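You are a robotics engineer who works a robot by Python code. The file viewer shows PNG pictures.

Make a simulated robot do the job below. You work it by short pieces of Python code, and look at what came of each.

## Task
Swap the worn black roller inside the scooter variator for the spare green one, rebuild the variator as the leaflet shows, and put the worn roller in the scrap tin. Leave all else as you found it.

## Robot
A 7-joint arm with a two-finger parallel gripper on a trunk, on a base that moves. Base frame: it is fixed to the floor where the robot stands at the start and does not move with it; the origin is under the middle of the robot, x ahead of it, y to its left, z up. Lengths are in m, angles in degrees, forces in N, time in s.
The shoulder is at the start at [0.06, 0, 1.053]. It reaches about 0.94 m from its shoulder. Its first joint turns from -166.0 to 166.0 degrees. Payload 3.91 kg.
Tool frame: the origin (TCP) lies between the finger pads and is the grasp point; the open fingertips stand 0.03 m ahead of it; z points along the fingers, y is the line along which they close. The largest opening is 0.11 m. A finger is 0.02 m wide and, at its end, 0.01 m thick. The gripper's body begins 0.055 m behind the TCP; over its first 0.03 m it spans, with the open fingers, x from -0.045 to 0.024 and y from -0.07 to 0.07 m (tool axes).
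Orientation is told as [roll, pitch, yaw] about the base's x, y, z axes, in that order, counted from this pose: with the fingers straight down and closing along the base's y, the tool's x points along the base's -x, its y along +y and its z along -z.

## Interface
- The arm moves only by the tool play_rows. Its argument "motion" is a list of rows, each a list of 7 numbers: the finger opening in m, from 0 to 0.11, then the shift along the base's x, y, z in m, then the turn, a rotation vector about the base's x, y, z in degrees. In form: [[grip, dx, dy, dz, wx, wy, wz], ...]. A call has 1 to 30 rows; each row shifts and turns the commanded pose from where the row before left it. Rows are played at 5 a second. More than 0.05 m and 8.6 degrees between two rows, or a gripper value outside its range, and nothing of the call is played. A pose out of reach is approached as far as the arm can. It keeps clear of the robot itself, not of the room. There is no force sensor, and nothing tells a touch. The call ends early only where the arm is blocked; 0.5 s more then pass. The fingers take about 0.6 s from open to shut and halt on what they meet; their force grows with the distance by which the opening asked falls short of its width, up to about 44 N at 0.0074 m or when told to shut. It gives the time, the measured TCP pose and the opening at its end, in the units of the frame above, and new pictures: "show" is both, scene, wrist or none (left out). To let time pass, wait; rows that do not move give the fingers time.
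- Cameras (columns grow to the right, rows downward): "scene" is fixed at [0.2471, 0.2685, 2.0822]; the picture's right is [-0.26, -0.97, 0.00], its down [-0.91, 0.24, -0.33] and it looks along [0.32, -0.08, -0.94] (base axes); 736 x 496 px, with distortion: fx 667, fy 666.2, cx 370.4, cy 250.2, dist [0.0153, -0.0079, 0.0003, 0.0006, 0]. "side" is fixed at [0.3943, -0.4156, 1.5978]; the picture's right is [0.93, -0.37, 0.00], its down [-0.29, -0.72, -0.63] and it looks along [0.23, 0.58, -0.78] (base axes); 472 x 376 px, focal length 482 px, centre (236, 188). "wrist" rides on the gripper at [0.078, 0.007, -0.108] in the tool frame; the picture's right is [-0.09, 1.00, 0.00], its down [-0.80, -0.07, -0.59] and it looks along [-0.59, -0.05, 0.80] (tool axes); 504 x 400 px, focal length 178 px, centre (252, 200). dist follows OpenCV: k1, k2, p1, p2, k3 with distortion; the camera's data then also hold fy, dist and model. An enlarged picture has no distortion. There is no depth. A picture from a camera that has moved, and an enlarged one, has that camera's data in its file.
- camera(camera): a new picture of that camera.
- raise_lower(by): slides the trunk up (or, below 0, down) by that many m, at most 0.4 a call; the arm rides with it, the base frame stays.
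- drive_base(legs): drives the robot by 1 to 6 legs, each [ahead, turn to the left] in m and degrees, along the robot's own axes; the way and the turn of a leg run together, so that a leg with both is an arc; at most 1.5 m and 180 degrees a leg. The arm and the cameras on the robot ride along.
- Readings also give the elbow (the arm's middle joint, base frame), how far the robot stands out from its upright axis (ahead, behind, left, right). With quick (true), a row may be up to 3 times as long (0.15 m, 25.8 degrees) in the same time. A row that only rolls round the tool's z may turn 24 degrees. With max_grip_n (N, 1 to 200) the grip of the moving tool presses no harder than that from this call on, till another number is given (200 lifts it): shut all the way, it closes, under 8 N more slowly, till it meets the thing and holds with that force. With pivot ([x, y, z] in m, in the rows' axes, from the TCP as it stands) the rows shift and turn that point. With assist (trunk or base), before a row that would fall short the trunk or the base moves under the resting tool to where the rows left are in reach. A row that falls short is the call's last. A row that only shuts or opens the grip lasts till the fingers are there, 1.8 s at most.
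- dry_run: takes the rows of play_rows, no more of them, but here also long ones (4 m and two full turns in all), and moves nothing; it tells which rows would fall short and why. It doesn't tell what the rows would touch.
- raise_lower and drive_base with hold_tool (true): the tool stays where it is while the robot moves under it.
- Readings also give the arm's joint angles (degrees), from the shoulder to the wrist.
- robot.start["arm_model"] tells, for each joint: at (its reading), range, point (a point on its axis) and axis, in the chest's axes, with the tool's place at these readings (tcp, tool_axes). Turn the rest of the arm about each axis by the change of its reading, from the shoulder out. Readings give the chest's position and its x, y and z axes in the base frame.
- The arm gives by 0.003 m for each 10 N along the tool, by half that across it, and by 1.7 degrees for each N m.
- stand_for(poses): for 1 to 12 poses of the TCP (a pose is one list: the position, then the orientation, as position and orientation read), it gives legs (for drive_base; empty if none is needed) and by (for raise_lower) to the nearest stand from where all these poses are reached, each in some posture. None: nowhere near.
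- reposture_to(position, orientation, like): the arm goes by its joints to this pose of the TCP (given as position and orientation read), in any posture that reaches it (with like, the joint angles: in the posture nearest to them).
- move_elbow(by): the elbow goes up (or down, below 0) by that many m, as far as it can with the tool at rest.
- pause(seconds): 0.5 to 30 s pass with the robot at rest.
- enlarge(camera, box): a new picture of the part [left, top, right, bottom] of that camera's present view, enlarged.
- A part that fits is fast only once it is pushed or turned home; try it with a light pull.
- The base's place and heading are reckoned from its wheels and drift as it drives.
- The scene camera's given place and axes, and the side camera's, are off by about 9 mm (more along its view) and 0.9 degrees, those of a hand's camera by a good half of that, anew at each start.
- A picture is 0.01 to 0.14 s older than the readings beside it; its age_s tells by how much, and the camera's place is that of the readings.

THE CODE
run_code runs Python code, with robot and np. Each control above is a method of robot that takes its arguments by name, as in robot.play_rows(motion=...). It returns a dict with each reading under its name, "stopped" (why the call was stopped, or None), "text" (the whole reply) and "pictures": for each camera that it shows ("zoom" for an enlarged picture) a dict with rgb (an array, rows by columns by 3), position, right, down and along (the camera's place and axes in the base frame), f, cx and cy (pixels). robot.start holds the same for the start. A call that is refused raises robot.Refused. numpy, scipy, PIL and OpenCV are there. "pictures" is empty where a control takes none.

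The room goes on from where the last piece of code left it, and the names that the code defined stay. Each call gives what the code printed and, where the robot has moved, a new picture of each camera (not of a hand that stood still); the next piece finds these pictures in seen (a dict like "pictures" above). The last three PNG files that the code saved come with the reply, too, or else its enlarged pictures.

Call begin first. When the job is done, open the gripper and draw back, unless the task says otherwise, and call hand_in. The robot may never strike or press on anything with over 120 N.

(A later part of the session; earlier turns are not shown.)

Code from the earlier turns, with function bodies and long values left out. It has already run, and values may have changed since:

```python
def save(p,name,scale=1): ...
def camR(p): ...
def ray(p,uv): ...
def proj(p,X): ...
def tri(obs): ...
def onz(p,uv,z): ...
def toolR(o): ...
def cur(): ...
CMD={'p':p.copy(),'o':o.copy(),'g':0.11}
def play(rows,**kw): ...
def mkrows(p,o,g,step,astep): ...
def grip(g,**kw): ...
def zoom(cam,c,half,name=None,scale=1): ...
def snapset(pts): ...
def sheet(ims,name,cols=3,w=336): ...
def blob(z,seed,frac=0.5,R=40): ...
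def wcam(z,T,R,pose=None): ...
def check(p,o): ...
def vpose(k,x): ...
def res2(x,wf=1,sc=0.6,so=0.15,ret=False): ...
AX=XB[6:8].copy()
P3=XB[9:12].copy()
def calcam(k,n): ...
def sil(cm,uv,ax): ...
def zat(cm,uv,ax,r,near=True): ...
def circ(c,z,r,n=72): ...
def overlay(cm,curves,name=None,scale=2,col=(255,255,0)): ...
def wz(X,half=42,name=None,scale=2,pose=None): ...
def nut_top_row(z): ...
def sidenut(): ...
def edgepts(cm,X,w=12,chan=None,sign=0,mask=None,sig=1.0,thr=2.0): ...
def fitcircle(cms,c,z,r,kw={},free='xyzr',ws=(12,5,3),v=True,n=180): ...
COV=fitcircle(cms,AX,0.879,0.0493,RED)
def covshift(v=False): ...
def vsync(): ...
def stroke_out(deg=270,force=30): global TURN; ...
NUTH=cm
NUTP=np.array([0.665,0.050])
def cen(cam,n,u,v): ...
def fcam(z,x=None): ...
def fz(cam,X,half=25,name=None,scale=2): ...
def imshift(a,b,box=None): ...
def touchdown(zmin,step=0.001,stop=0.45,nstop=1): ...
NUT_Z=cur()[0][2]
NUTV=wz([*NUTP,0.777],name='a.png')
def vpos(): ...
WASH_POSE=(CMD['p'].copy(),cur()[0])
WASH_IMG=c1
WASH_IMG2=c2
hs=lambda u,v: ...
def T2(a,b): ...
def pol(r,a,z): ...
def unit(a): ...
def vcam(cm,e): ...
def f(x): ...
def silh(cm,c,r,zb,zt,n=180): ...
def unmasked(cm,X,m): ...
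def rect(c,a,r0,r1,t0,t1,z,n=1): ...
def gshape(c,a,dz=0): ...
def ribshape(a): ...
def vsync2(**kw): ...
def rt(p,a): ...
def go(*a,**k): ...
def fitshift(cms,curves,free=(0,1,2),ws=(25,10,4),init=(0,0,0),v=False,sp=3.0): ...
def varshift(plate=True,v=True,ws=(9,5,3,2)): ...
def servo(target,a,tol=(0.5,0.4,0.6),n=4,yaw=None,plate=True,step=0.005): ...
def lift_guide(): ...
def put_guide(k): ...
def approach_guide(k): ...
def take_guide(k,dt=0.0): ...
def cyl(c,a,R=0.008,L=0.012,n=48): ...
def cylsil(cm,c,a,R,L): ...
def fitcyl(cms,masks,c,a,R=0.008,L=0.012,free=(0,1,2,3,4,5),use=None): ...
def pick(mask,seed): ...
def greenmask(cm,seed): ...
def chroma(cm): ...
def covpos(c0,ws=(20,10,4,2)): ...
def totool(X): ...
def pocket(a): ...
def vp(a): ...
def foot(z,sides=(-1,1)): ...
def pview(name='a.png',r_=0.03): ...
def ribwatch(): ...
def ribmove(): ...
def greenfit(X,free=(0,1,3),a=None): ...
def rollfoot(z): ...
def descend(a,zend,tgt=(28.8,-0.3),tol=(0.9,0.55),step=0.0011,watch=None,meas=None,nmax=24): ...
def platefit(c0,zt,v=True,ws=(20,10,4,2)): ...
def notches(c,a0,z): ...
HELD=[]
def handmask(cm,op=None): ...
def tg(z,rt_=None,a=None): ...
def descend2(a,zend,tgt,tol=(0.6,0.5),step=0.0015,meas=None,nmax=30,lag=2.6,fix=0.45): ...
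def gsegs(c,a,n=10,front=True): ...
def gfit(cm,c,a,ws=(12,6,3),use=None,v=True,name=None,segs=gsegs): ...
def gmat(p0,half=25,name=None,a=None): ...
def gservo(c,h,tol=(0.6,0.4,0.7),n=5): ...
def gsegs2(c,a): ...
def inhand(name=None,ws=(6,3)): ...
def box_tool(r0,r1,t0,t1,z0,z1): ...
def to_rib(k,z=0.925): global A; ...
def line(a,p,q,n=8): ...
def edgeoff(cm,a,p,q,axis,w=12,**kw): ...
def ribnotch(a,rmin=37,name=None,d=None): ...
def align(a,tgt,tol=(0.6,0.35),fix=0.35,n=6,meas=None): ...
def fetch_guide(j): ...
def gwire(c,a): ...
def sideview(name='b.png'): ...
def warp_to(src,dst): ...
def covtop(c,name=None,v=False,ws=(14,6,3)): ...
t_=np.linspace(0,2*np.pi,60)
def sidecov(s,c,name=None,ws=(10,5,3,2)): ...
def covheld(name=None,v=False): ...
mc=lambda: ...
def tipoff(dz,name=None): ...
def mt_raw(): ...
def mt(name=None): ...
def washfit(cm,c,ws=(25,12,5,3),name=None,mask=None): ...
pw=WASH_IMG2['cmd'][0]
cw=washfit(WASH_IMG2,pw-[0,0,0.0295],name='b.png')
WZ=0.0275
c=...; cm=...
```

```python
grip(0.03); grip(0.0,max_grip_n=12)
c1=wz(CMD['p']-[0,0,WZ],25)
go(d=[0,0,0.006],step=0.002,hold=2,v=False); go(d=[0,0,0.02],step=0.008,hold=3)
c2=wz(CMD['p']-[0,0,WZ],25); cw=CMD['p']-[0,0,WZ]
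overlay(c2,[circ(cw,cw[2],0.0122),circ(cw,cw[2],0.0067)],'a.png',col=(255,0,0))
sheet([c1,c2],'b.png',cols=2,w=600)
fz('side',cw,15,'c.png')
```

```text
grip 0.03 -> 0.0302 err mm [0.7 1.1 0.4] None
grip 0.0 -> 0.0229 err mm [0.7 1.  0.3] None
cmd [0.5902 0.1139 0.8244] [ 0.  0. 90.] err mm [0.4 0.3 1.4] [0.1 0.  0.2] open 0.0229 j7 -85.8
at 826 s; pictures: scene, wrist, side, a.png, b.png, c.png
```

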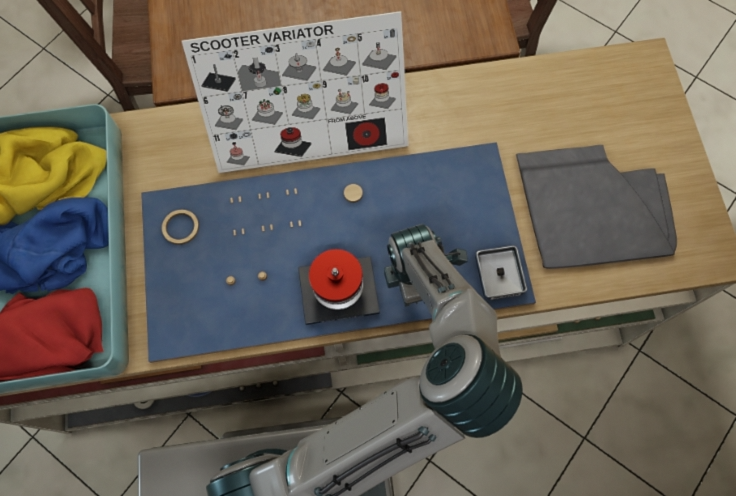

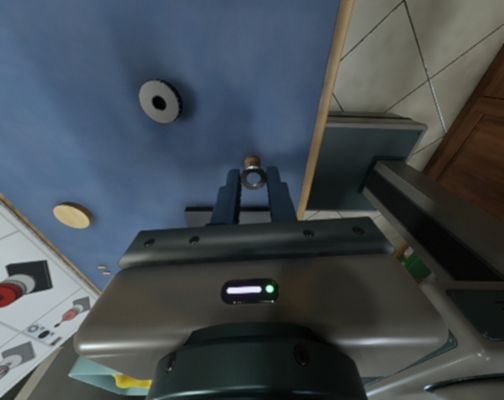

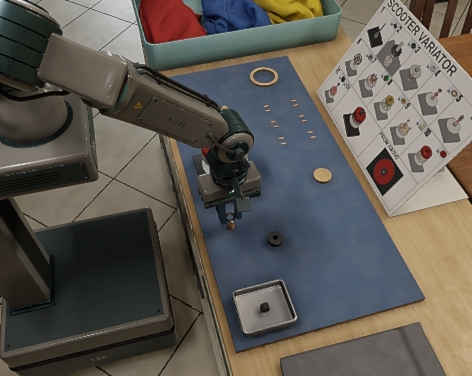

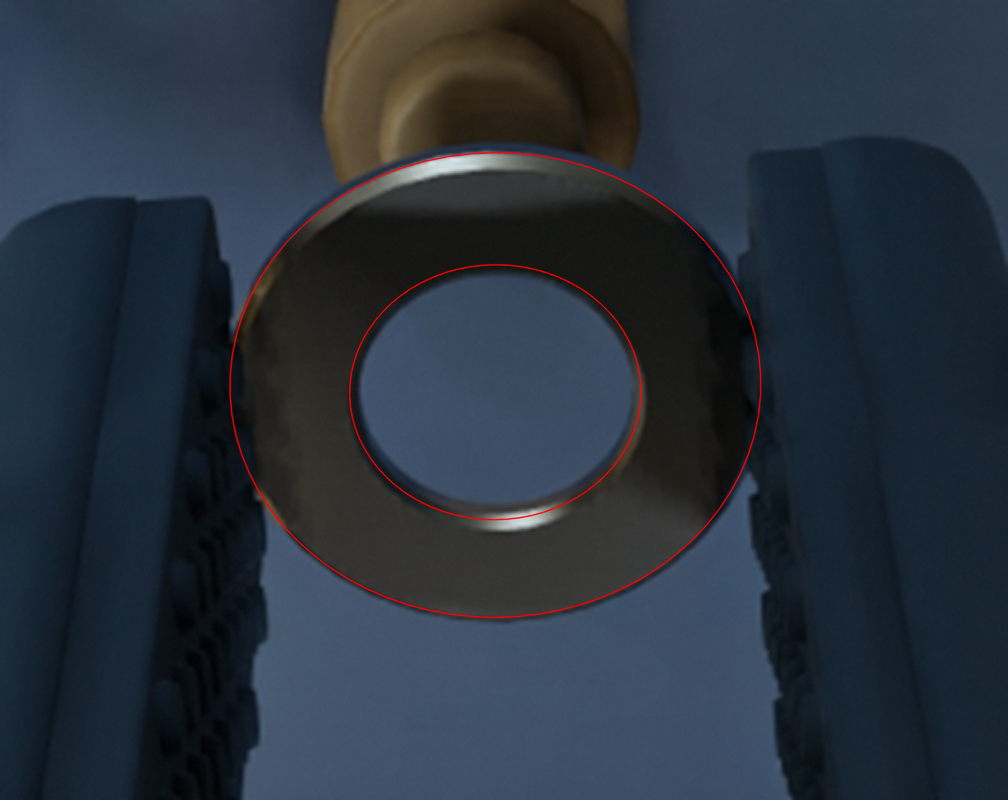

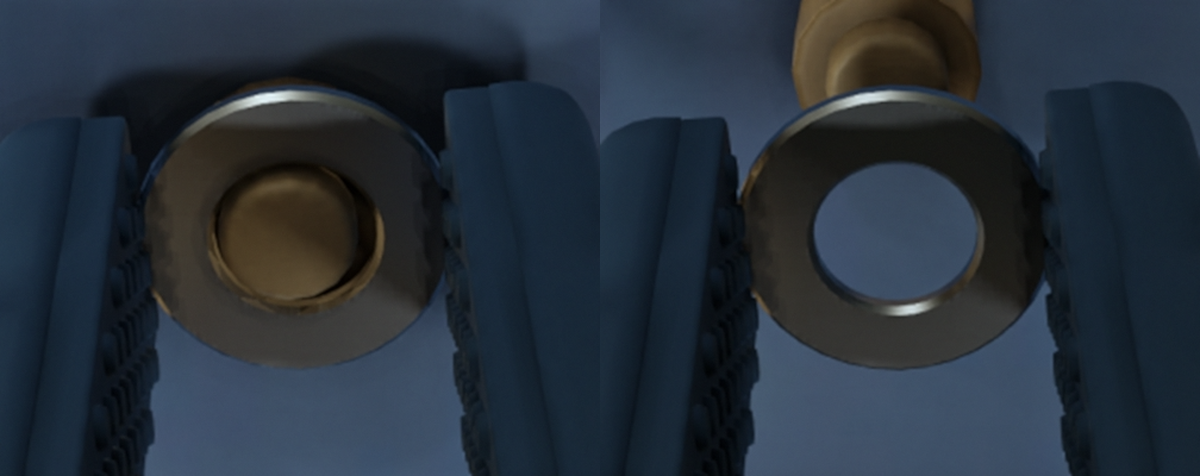

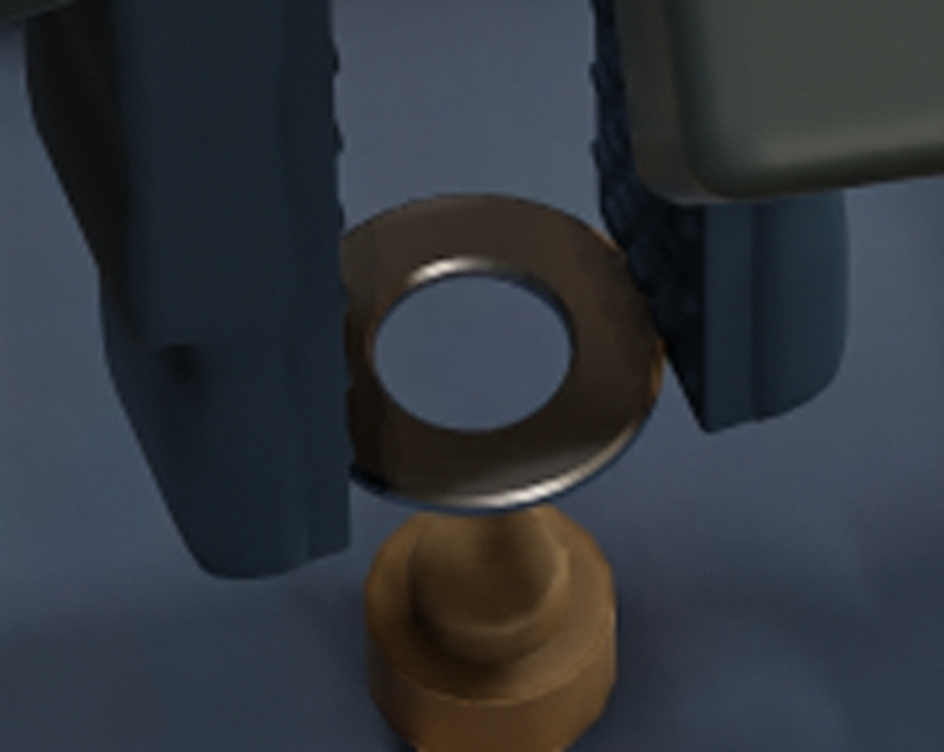

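```python
HELD[:]=[np.concatenate([np.stack([0.0125*np.cos(t_),0.0125*np.sin(t_),np.full(60,z)],1) for z in (0.027,0.030)])]
def cv_(name=None):
    c=covtop(np.array(COV[:3])+(CMD['p']-cur()[0])*0.5,name=name); d=c-COV[:3]; P=CMD['p']-d
    return np.round(np.array([P[0]-COV[0],P[1]-COV[1],P[2]])*1000,2)
def csync():
    p=cv_(); CMD['p']=np.array([COV[0],COV[1],0])+p/1000; return p
go([CMD['p'][0],CMD['p'][1],0.965],v=False)
go([*AX,0.965],yaw=-80,v=False)
go([*AX,0.945],step=0.01,hold=3); print(csync())
go([*AX,0.938],step=0.004,hold=3); print(csync())
res=descend2(0,935.5,(0,0),tol=(0.6,0.6),step=0.0015,meas=cv_,lag=2.4,fix=0.4); print(res)
p=cv_(); cm=wz([*AX,0.903],22); d=CMD['p']-np.array([COV[0],COV[1],0])-p/1000; cm['position']=cm['position']-d; cw=CMD['p']-d-[0,0,WZ]
overlay(cm,[circ(AX,0.9028,0.004),circ(cw,cw[2],0.0067)],'a.png',col=(0,255,0))
fz('side',[*AX,0.9028],12,'b.png')
```

```text
cmd [0.6288 0.2463 0.945 ] [  0.   0. -80.] err mm [ 2.6  0.6 -0.9] [0.1 0.2 0.2] open 0.0229 j7 66.9
[  2.45   0.35 944.64]
cmd [0.6288 0.2463 0.938 ] [  0.   0. -80.] err mm [-1.3  0.8  0.3] [0.1 0.1 0.2] open 0.0229 j7 67.0
[ -0.82  -0.93 938.71]
[ -0.37  -0.56 938.71] [ -0.86  -0.88 938.7 ]
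[  0.03  -0.16 938.71] [  0.43  -0.21 938.59]
[  0.03  -0.16 937.21] [  0.43  -0.19 937.51]
[  0.03  -0.16 935.71] [  0.5   -0.21 935.93]
[  0.03  -0.16 934.21] [  0.54  -0.25 933.64]
('end', array([  0.54,  -0.25, 933.64]))
at 840 s; pictures: scene, wrist, side, a.png, b.png
```

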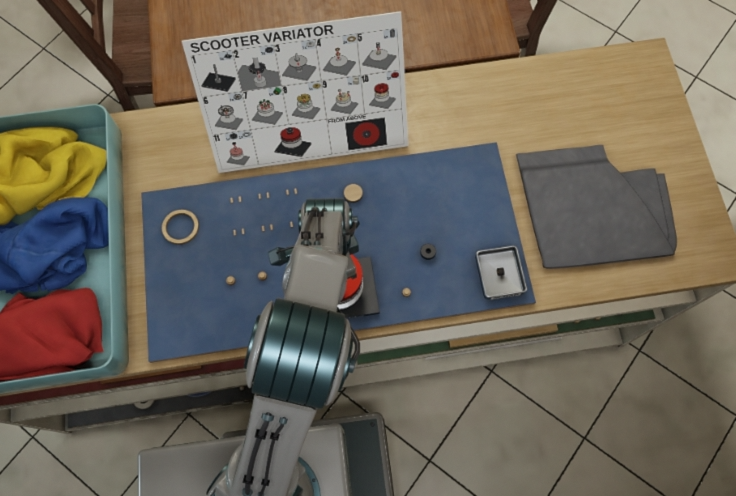

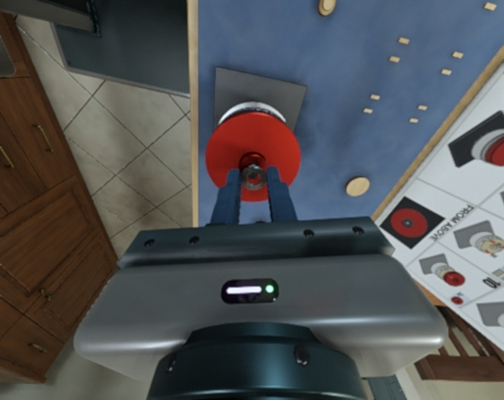

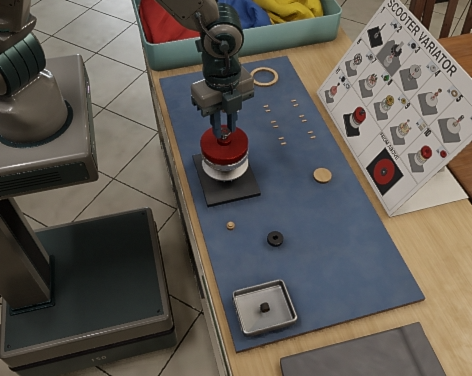

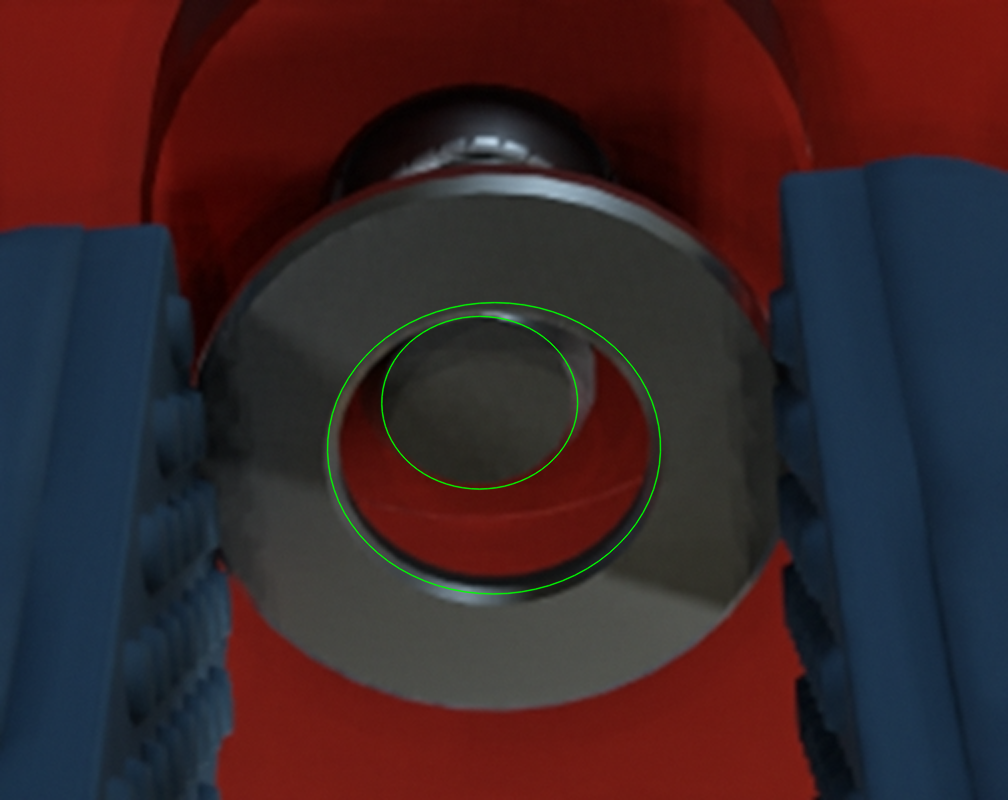

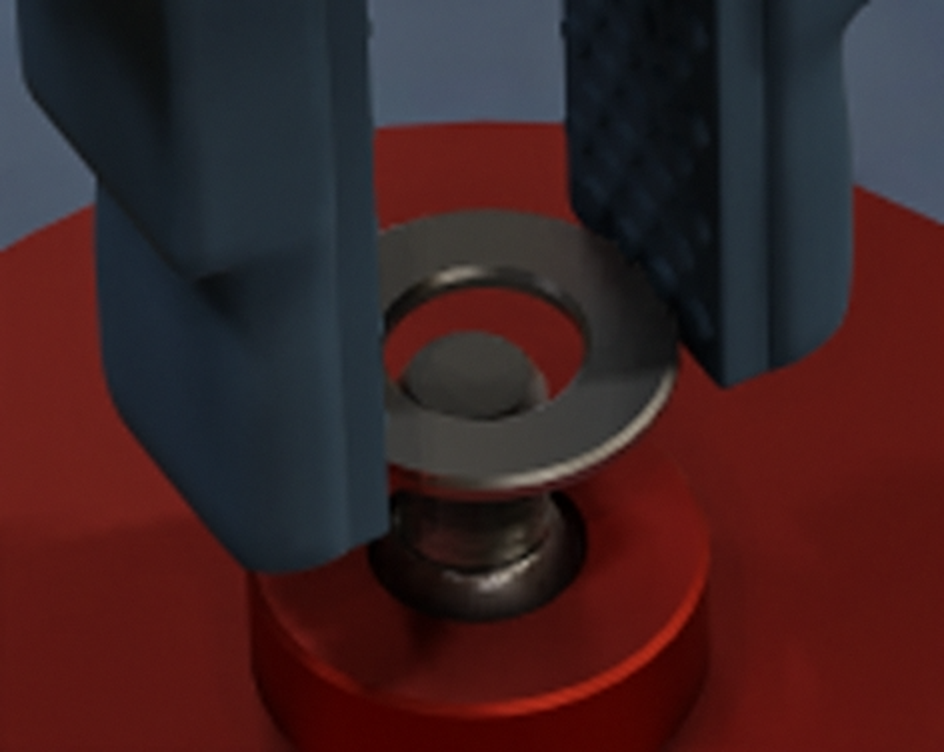

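```python
def wview():
    p=cv_(); cm=wz([*AX,0.896],22); d=CMD['p']-np.array([COV[0],COV[1],0])-p/1000; cm['position']=cm['position']-d; cw=CMD['p']-d-[0,0,WZ]
    overlay(cm,[circ(AX,0.9028,0.004),circ(cw,cw[2],0.0067),circ(cw,cw[2],0.0122)],'a.png',col=(0,255,0))
    fz('side',[*AX,0.896],12,'b.png'); print(p)
res=descend2(0,923.0,(-0.1,0),tol=(0.5,0.55),step=0.0015,meas=cv_,lag=2.4,fix=0.35); print(res)
wview()
```

```text
[ -0.32  -0.16 934.21] [  0.59  -0.27 933.78]
[ -0.67  -0.16 934.21] [ -0.31  -0.04 934.74]
[ -0.67  -0.16 932.71] [ -0.31  -0.02 933.56]
[ -0.67  -0.16 931.21] [ -0.34  -0.45 931.98]
[ -0.67  -0.16 929.71] [ -0.24  -0.42 930.47]
[ -0.67  -0.16 928.21] [ -0.22  -0.42 929.38]
[ -0.67  -0.16 926.71] [ -0.1   -0.5  927.82]
[ -0.67  -0.16 925.21] [  0.01  -0.55 926.34]
[ -0.67  -0.16 923.71] [  0.02  -0.54 925.24]
[ -0.67  -0.16 922.21] [  0.26  -0.15 923.73]
[ -0.67  -0.16 920.71] [  0.3   -0.14 922.66]
('blocked', array([  0.3 ,  -0.14, 922.66]))
[  0.3   -0.14 922.66]
at 852 s; pictures: scene, wrist, side, a.png, b.png
```

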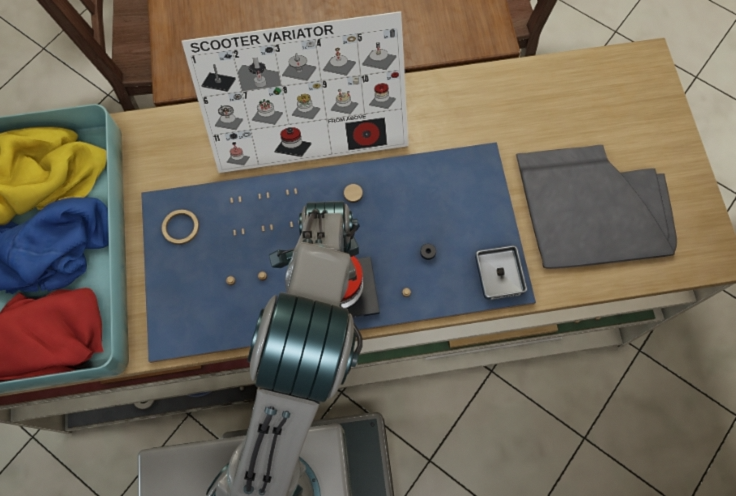

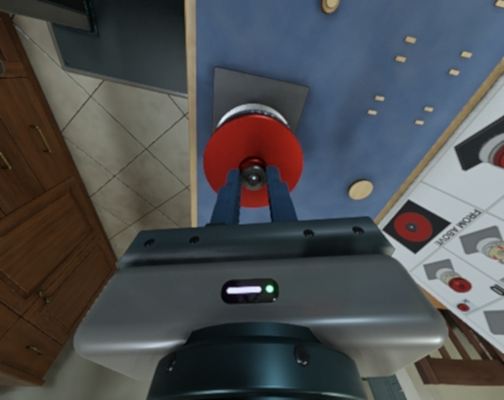

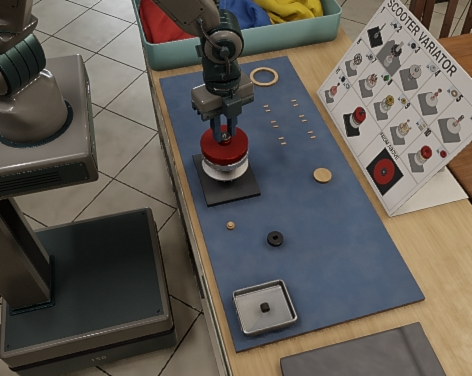

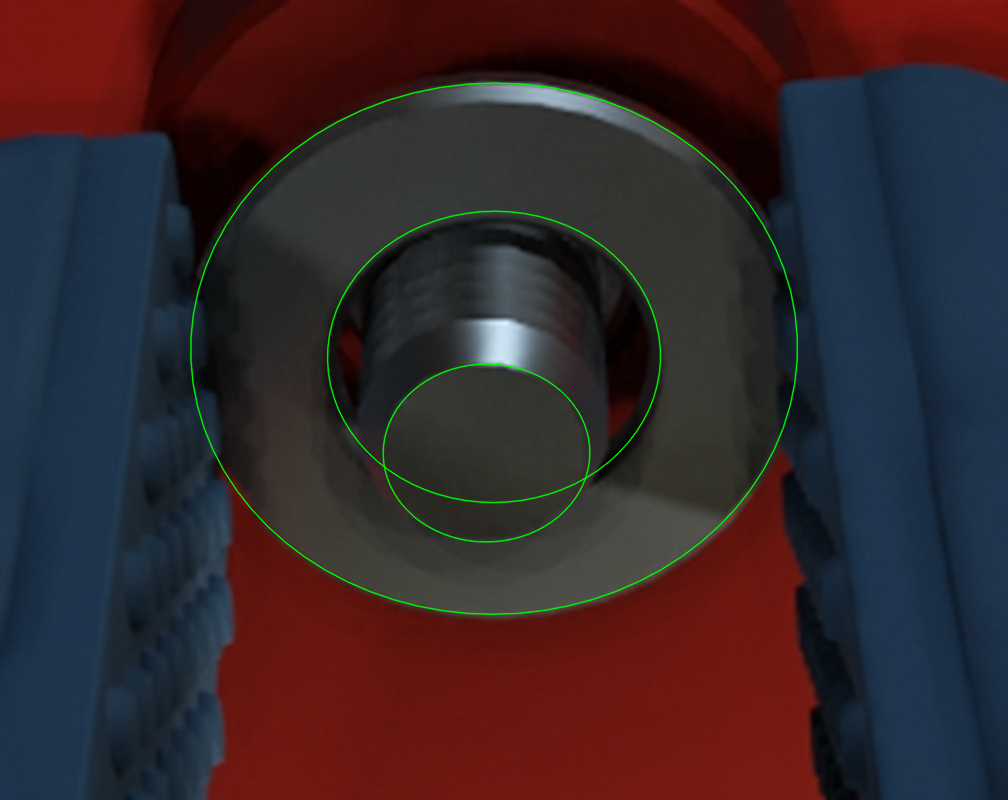

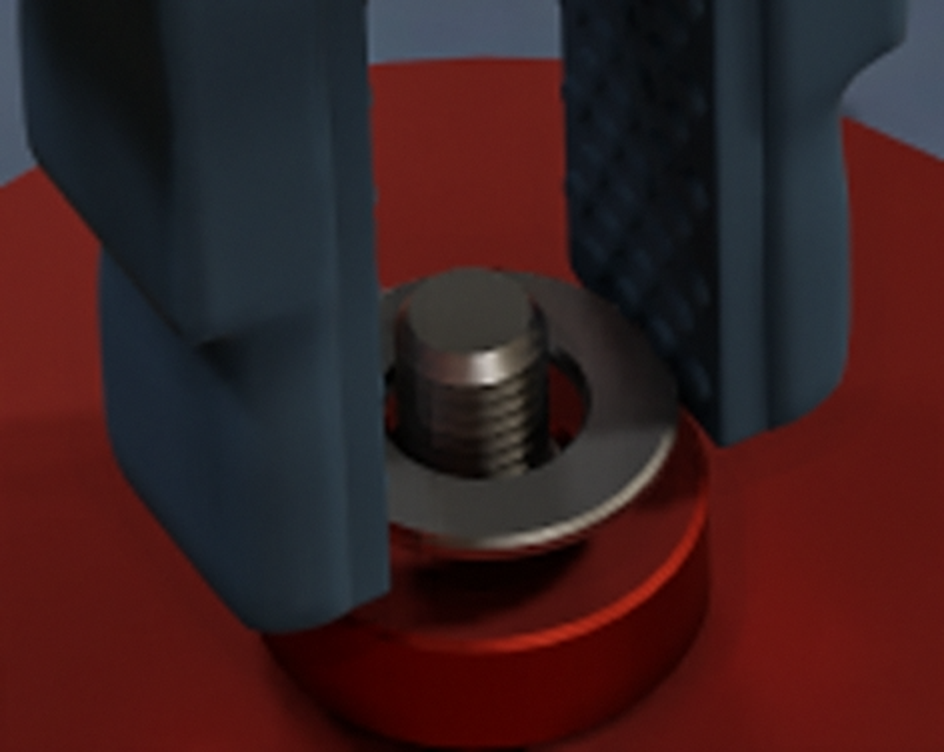

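```python
res=descend2(0,919.4,(-0.2,0),tol=(0.42,0.55),step=0.001,meas=cv_,lag=2.0,fix=0.3,nmax=12); print(res)
wview()
```

```text
[ -0.97  -0.16 920.71] [  0.3   -0.14 922.67]
[ -1.27  -0.16 920.71] [  0.35  -0.14 921.49]
[ -1.27  -0.16 919.71] [ -0.01  -0.01 921.03]
[ -1.27  -0.16 918.71] [ -0.35   0.12 920.45]
[ -1.27  -0.16 917.71] [ -1.21   0.31 918.89]
[ -0.97  -0.16 917.71] [ -1.17   0.32 918.95]
[ -0.67  -0.16 917.71] [ -0.12   0.04 918.83]
('end', array([ -0.12,   0.04, 918.83]))
[ -0.12   0.04 918.82]
at 858 s; pictures: scene, wrist, side, a.png, b.png
```

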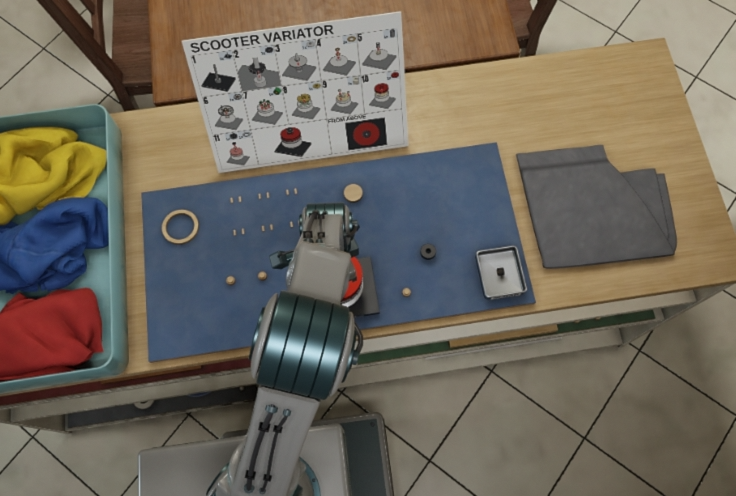

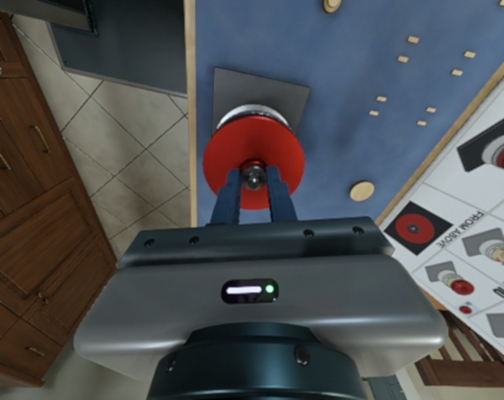

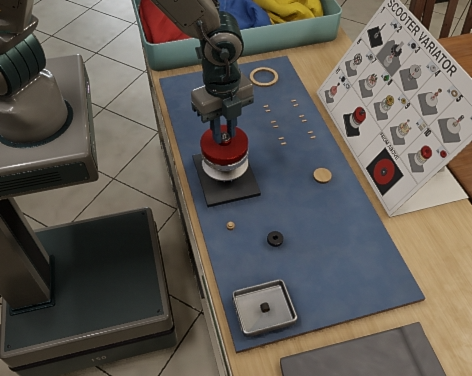

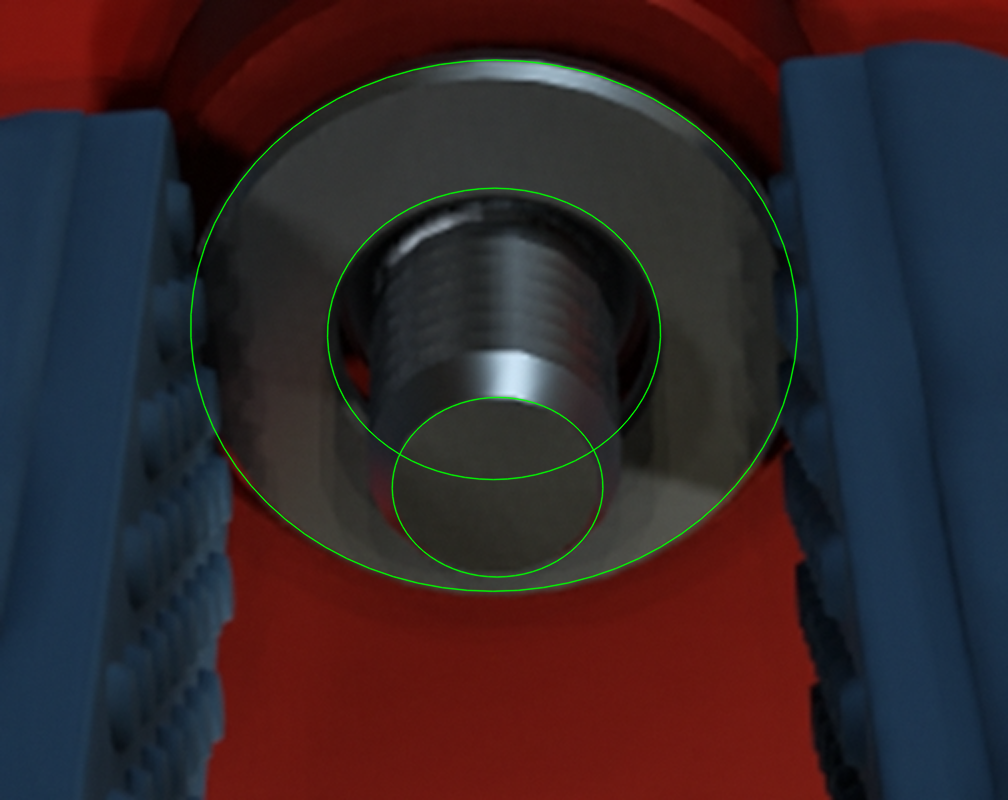

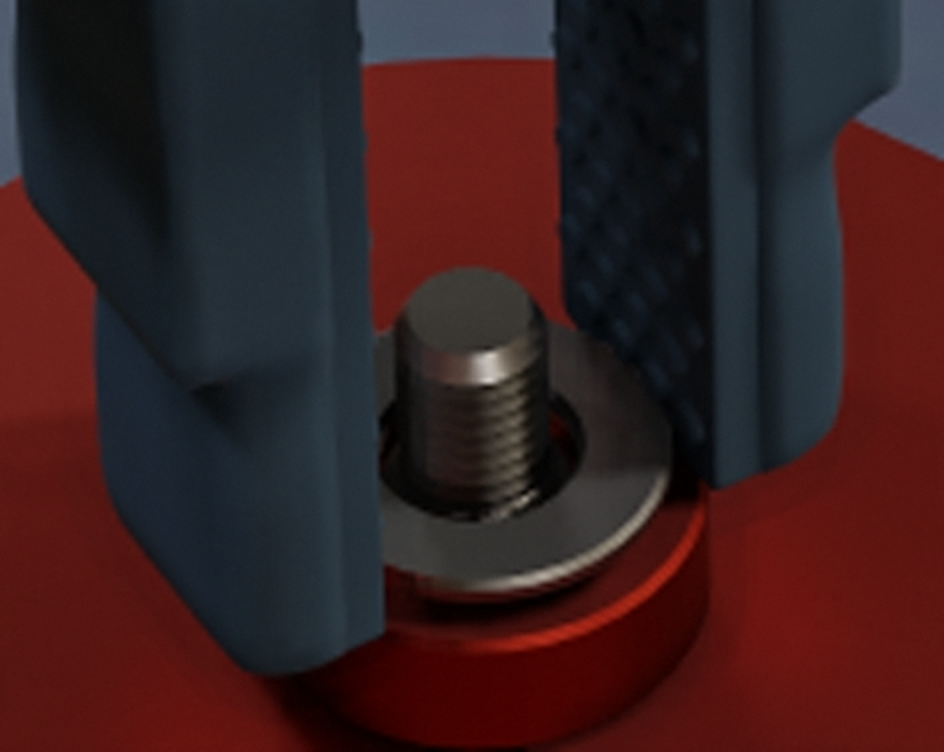

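```python
grip(0.034); HELD[:]=[]
go(d=[0,0,0.02],step=0.006,hold=3); p=csync(); print(p)
cm=wz([*AX,0.893],24)
overlay(cm,[circ(AX,0.9028,0.004),circ(AX,0.8897,0.0067),circ(AX,0.8897,0.0122)],'a.png',col=(0,255,0))
s=fz('side',[*AX,0.893],14); overlay(s,[circ(AX,0.9028,0.004),circ(AX,0.8897,0.0122)],'b.png',col=(0,255,0))
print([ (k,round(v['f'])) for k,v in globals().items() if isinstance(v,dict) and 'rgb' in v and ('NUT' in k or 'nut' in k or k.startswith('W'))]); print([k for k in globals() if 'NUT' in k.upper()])
```

```text
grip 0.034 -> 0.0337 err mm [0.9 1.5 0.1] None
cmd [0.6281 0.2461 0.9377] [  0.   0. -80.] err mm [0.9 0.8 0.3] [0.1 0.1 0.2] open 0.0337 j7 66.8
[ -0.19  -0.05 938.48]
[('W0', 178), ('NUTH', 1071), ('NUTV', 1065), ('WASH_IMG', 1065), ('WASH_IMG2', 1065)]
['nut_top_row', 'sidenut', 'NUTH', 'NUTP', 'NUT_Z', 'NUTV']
at 861 s; pictures: scene, wrist, side, a.png, b.png
```

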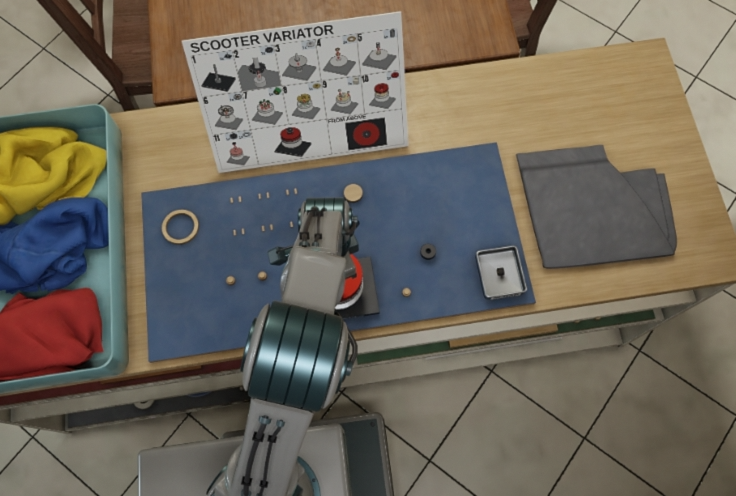

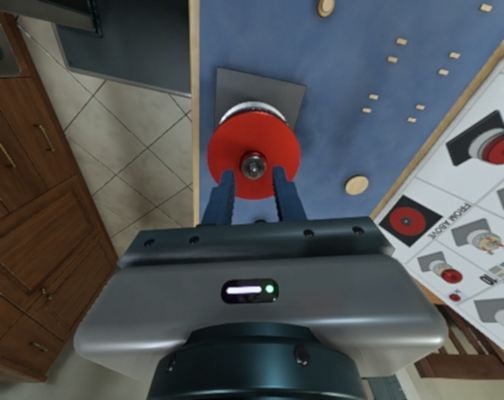

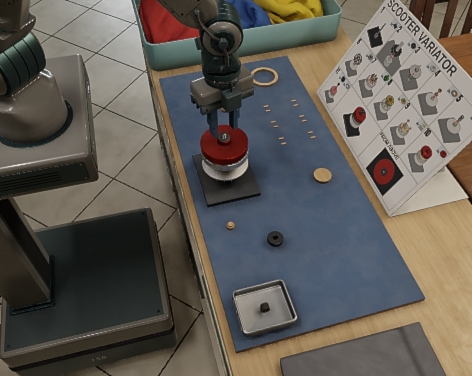

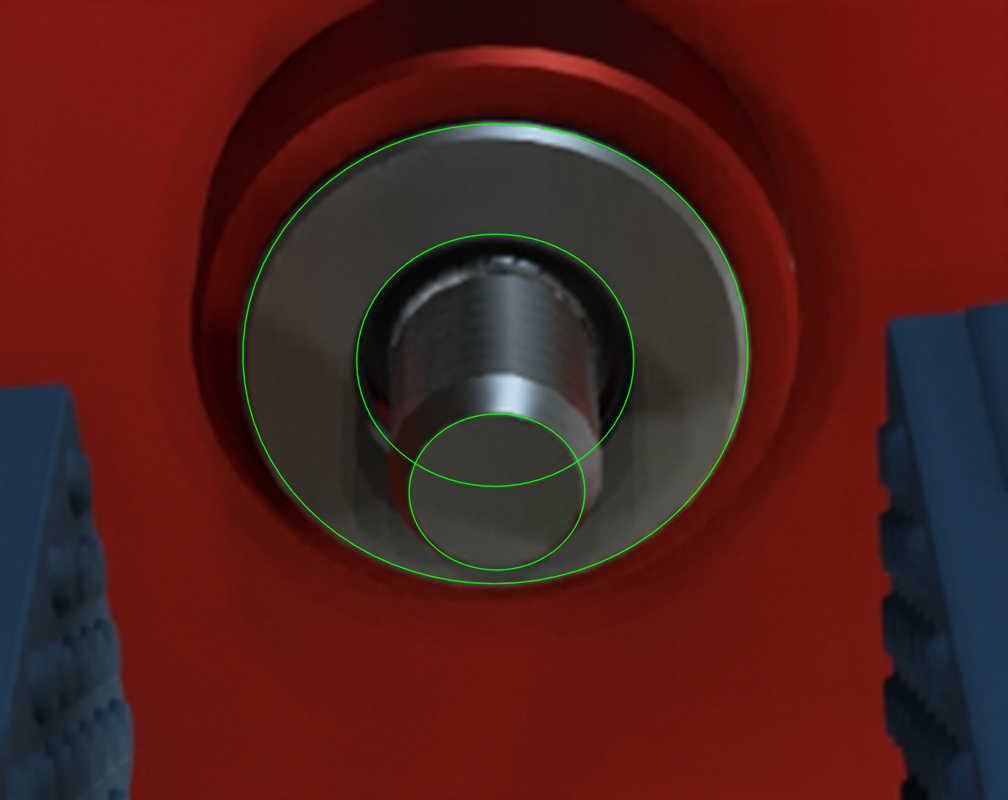

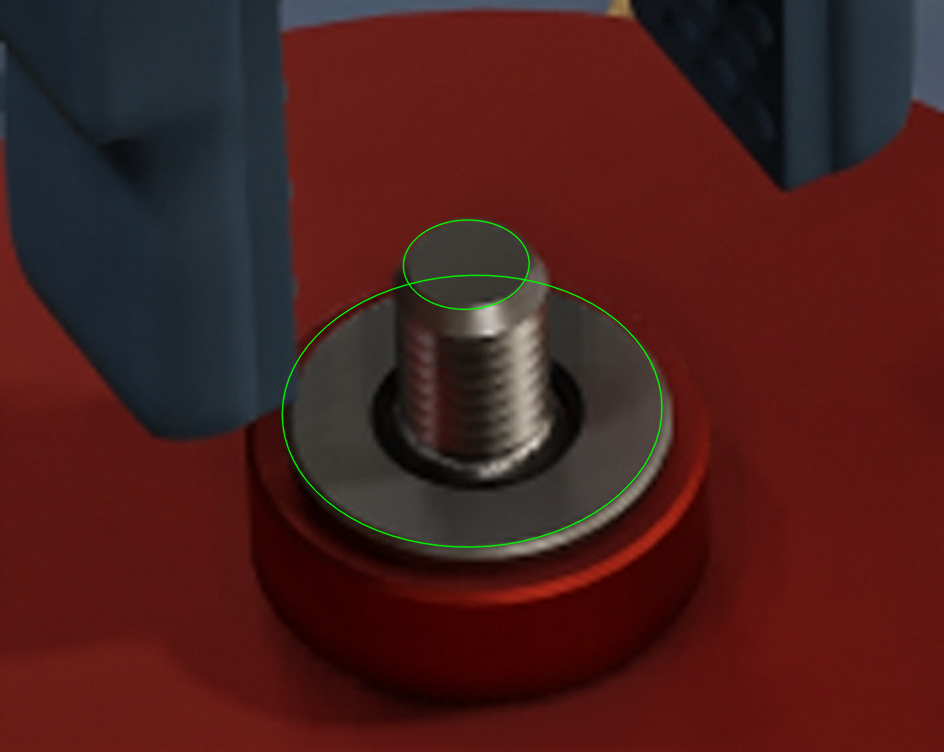

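```python
go([CMD['p'][0],CMD['p'][1],0.965],v=False)
go([*NUTP[:2],0.965],yaw=60,g=0.05,v=False)
go([*NUTP[:2],0.83],hold=3)
cm=wz([*NUTP[:2],0.775],30)
overlay(cm,[circ(NUTP,0.7772,0.016),circ(NUTP,0.7772,0.005)],'a.png',col=(255,0,0))
sheet([NUTH,NUTV],'b.png',cols=2,w=600); print(NUTH['cmd'],NUTV['cmd'],NUT_Z)
fz('side',[*NUTP[:2],0.772],15,'c.png')
```

```text
cmd [0.665 0.05  0.83 ] [ 0.  0. 60.] err mm [ 1.2  1.6 -0.3] [-0.3  0.   0. ] open 0.0498 j7 -67.5
(array([0.6291, 0.2478, 0.9656]), array([  0.,   0., 100.])) (array([0.665 , 0.05  , 0.8278]), array([ 0.,  0., 60.])) 0.7972
at 867 s; pictures: scene, wrist, side, a.png, b.png, c.png
```

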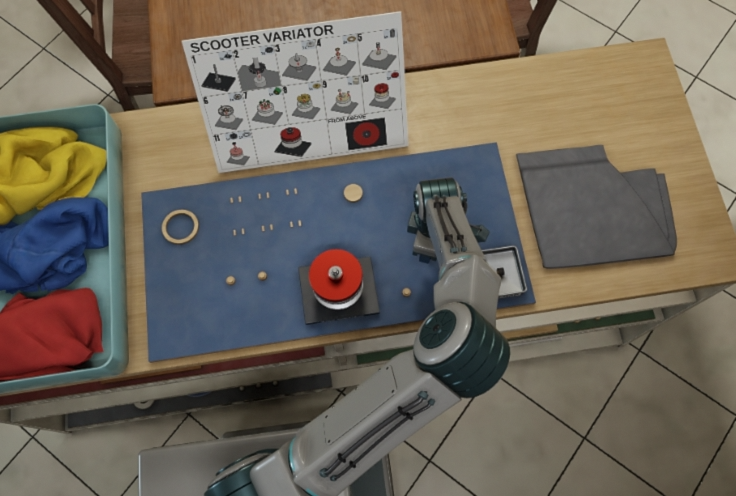

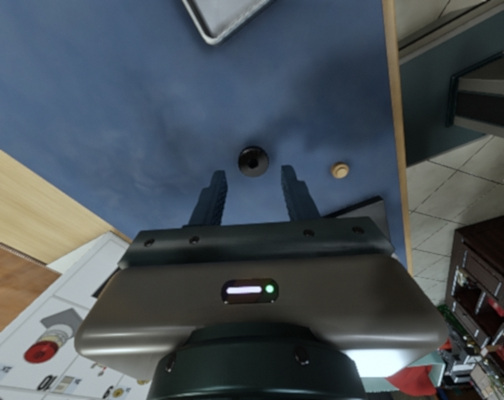

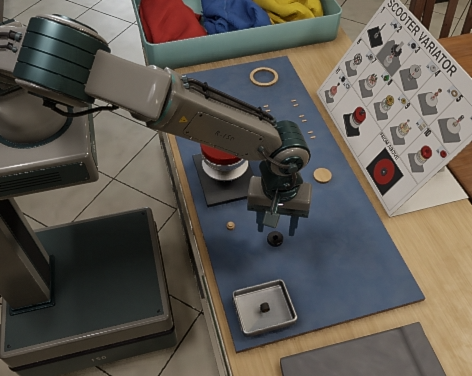

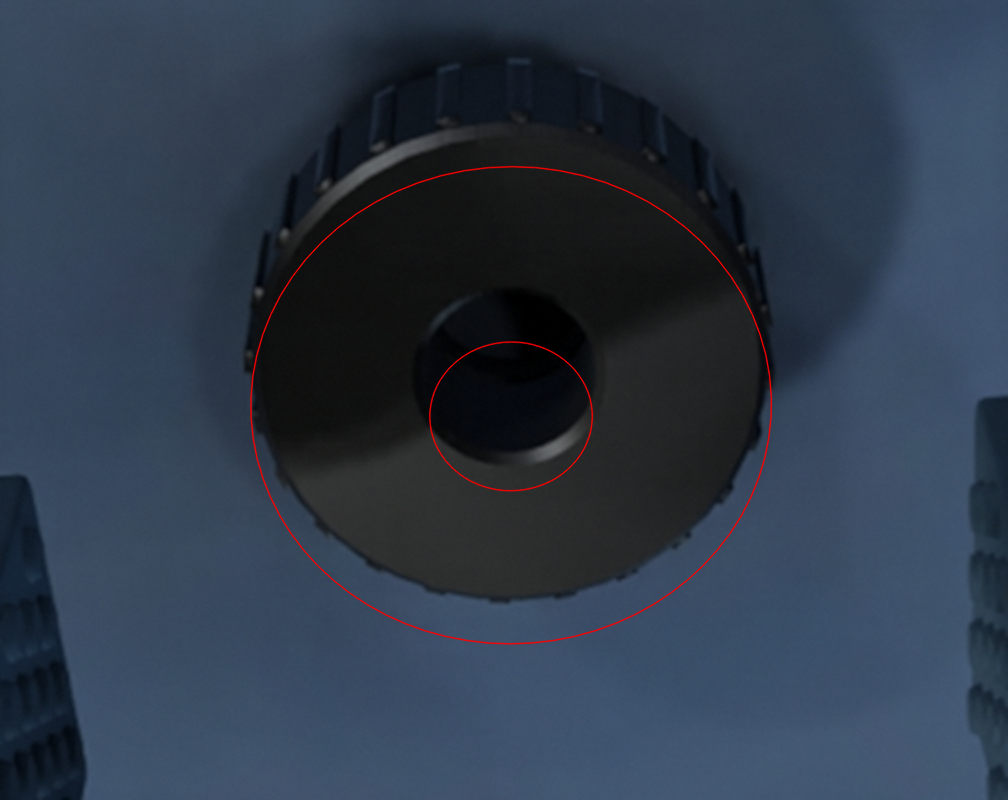

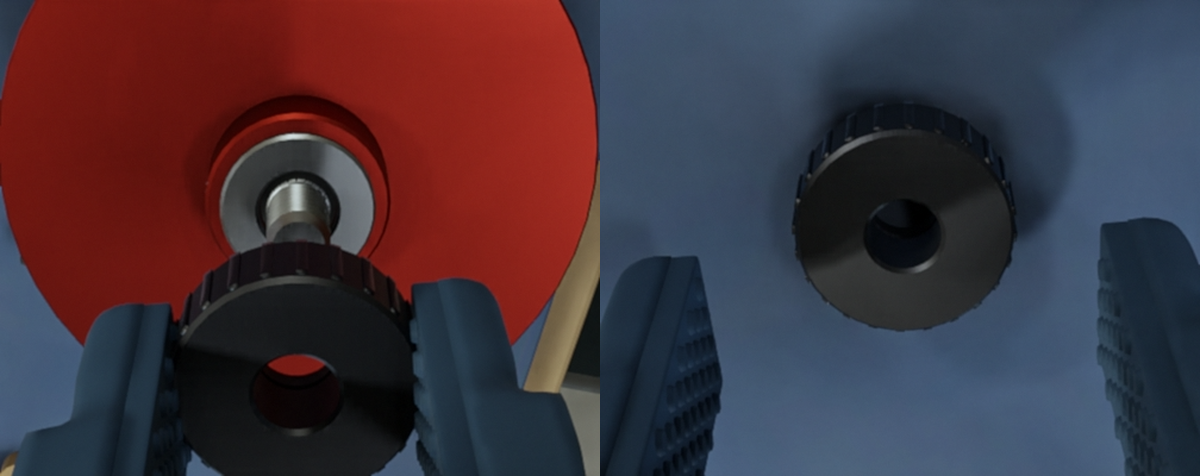

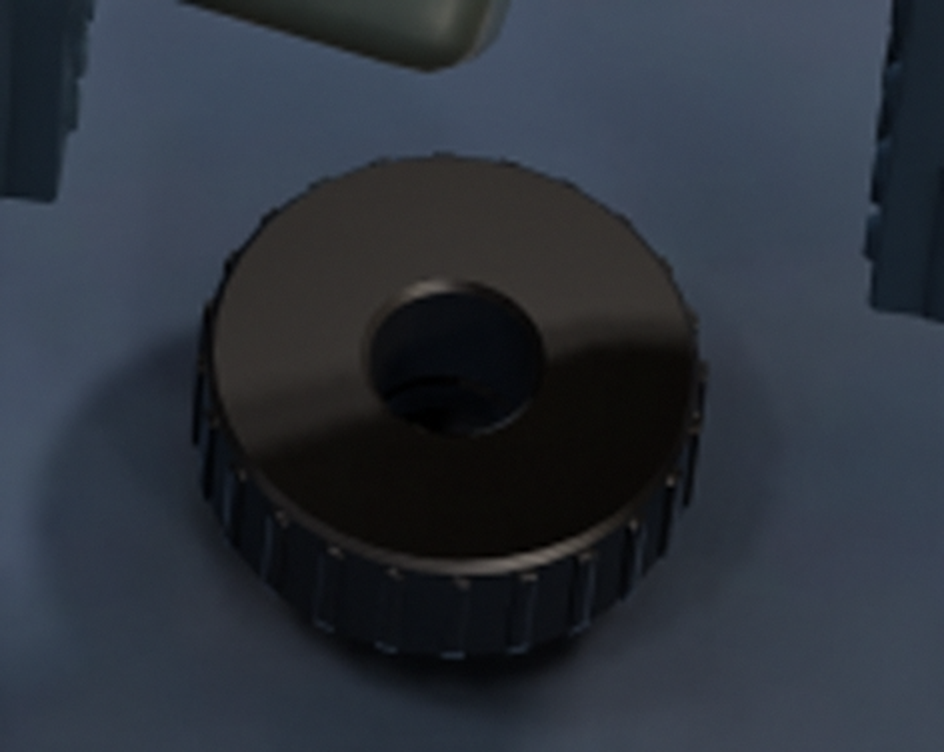

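```python
NR=0.0158
def nutfit(cm,c,ws=(25,12,5,3),name=None,free=(0,1,2),hand=False):
    X=circ(c,c[2],NR,144); mk=unmasked(cm,X,handmask(cm)) if hand else None
    d=fitshift(cm,[(X,dict(chan=(1,0.0,-0.8),sign=-1,thr=0.4,mask=mk))],ws=ws,sp=8,free=free)
    if name: overlay(cm,[X+d,circ(c+d,c[2]+d[2],0.0058)],name,col=(255,0,0))
    return c+d
pw=NUTV['cmd'][0]; cw=nutfit(NUTV,pw-[0,0,0.0504],name='b.png'); print('ref rel',(cw-pw)*1000)
c=nutfit(cm,np.array([0.6635,0.0476,0.7772])); print((c-CMD['p'])*1000)
for h,n,tol in ((0.036,2,0.8),):
    for i in range(n):
        go(c+[0,0,h],step=0.006,hold=3,v=False); cm=wz(c,30); c=nutfit(cm,c,name='a.png'); e=(CMD['p']-c-[0,0,h])*1000; print(h,np.round(e,2),CMD['p'],cur()[0])
        if np.all(abs(e)<=[tol,tol,tol+0.4]): break
```

```text
ref rel [ -0.2246  -0.05   -51.4319]
[ -1.0449  -1.7261 -55.0419]
0.036 [-1.49 -0.08 -0.83] [0.664  0.0483 0.811 ] [0.6618 0.0498 0.8099]
0.036 [ 0.5  -0.51  0.01] [0.6654 0.0484 0.8118] [0.6658 0.0493 0.8116]
at 870 s; pictures: scene, wrist, side, b.png, a.png
```

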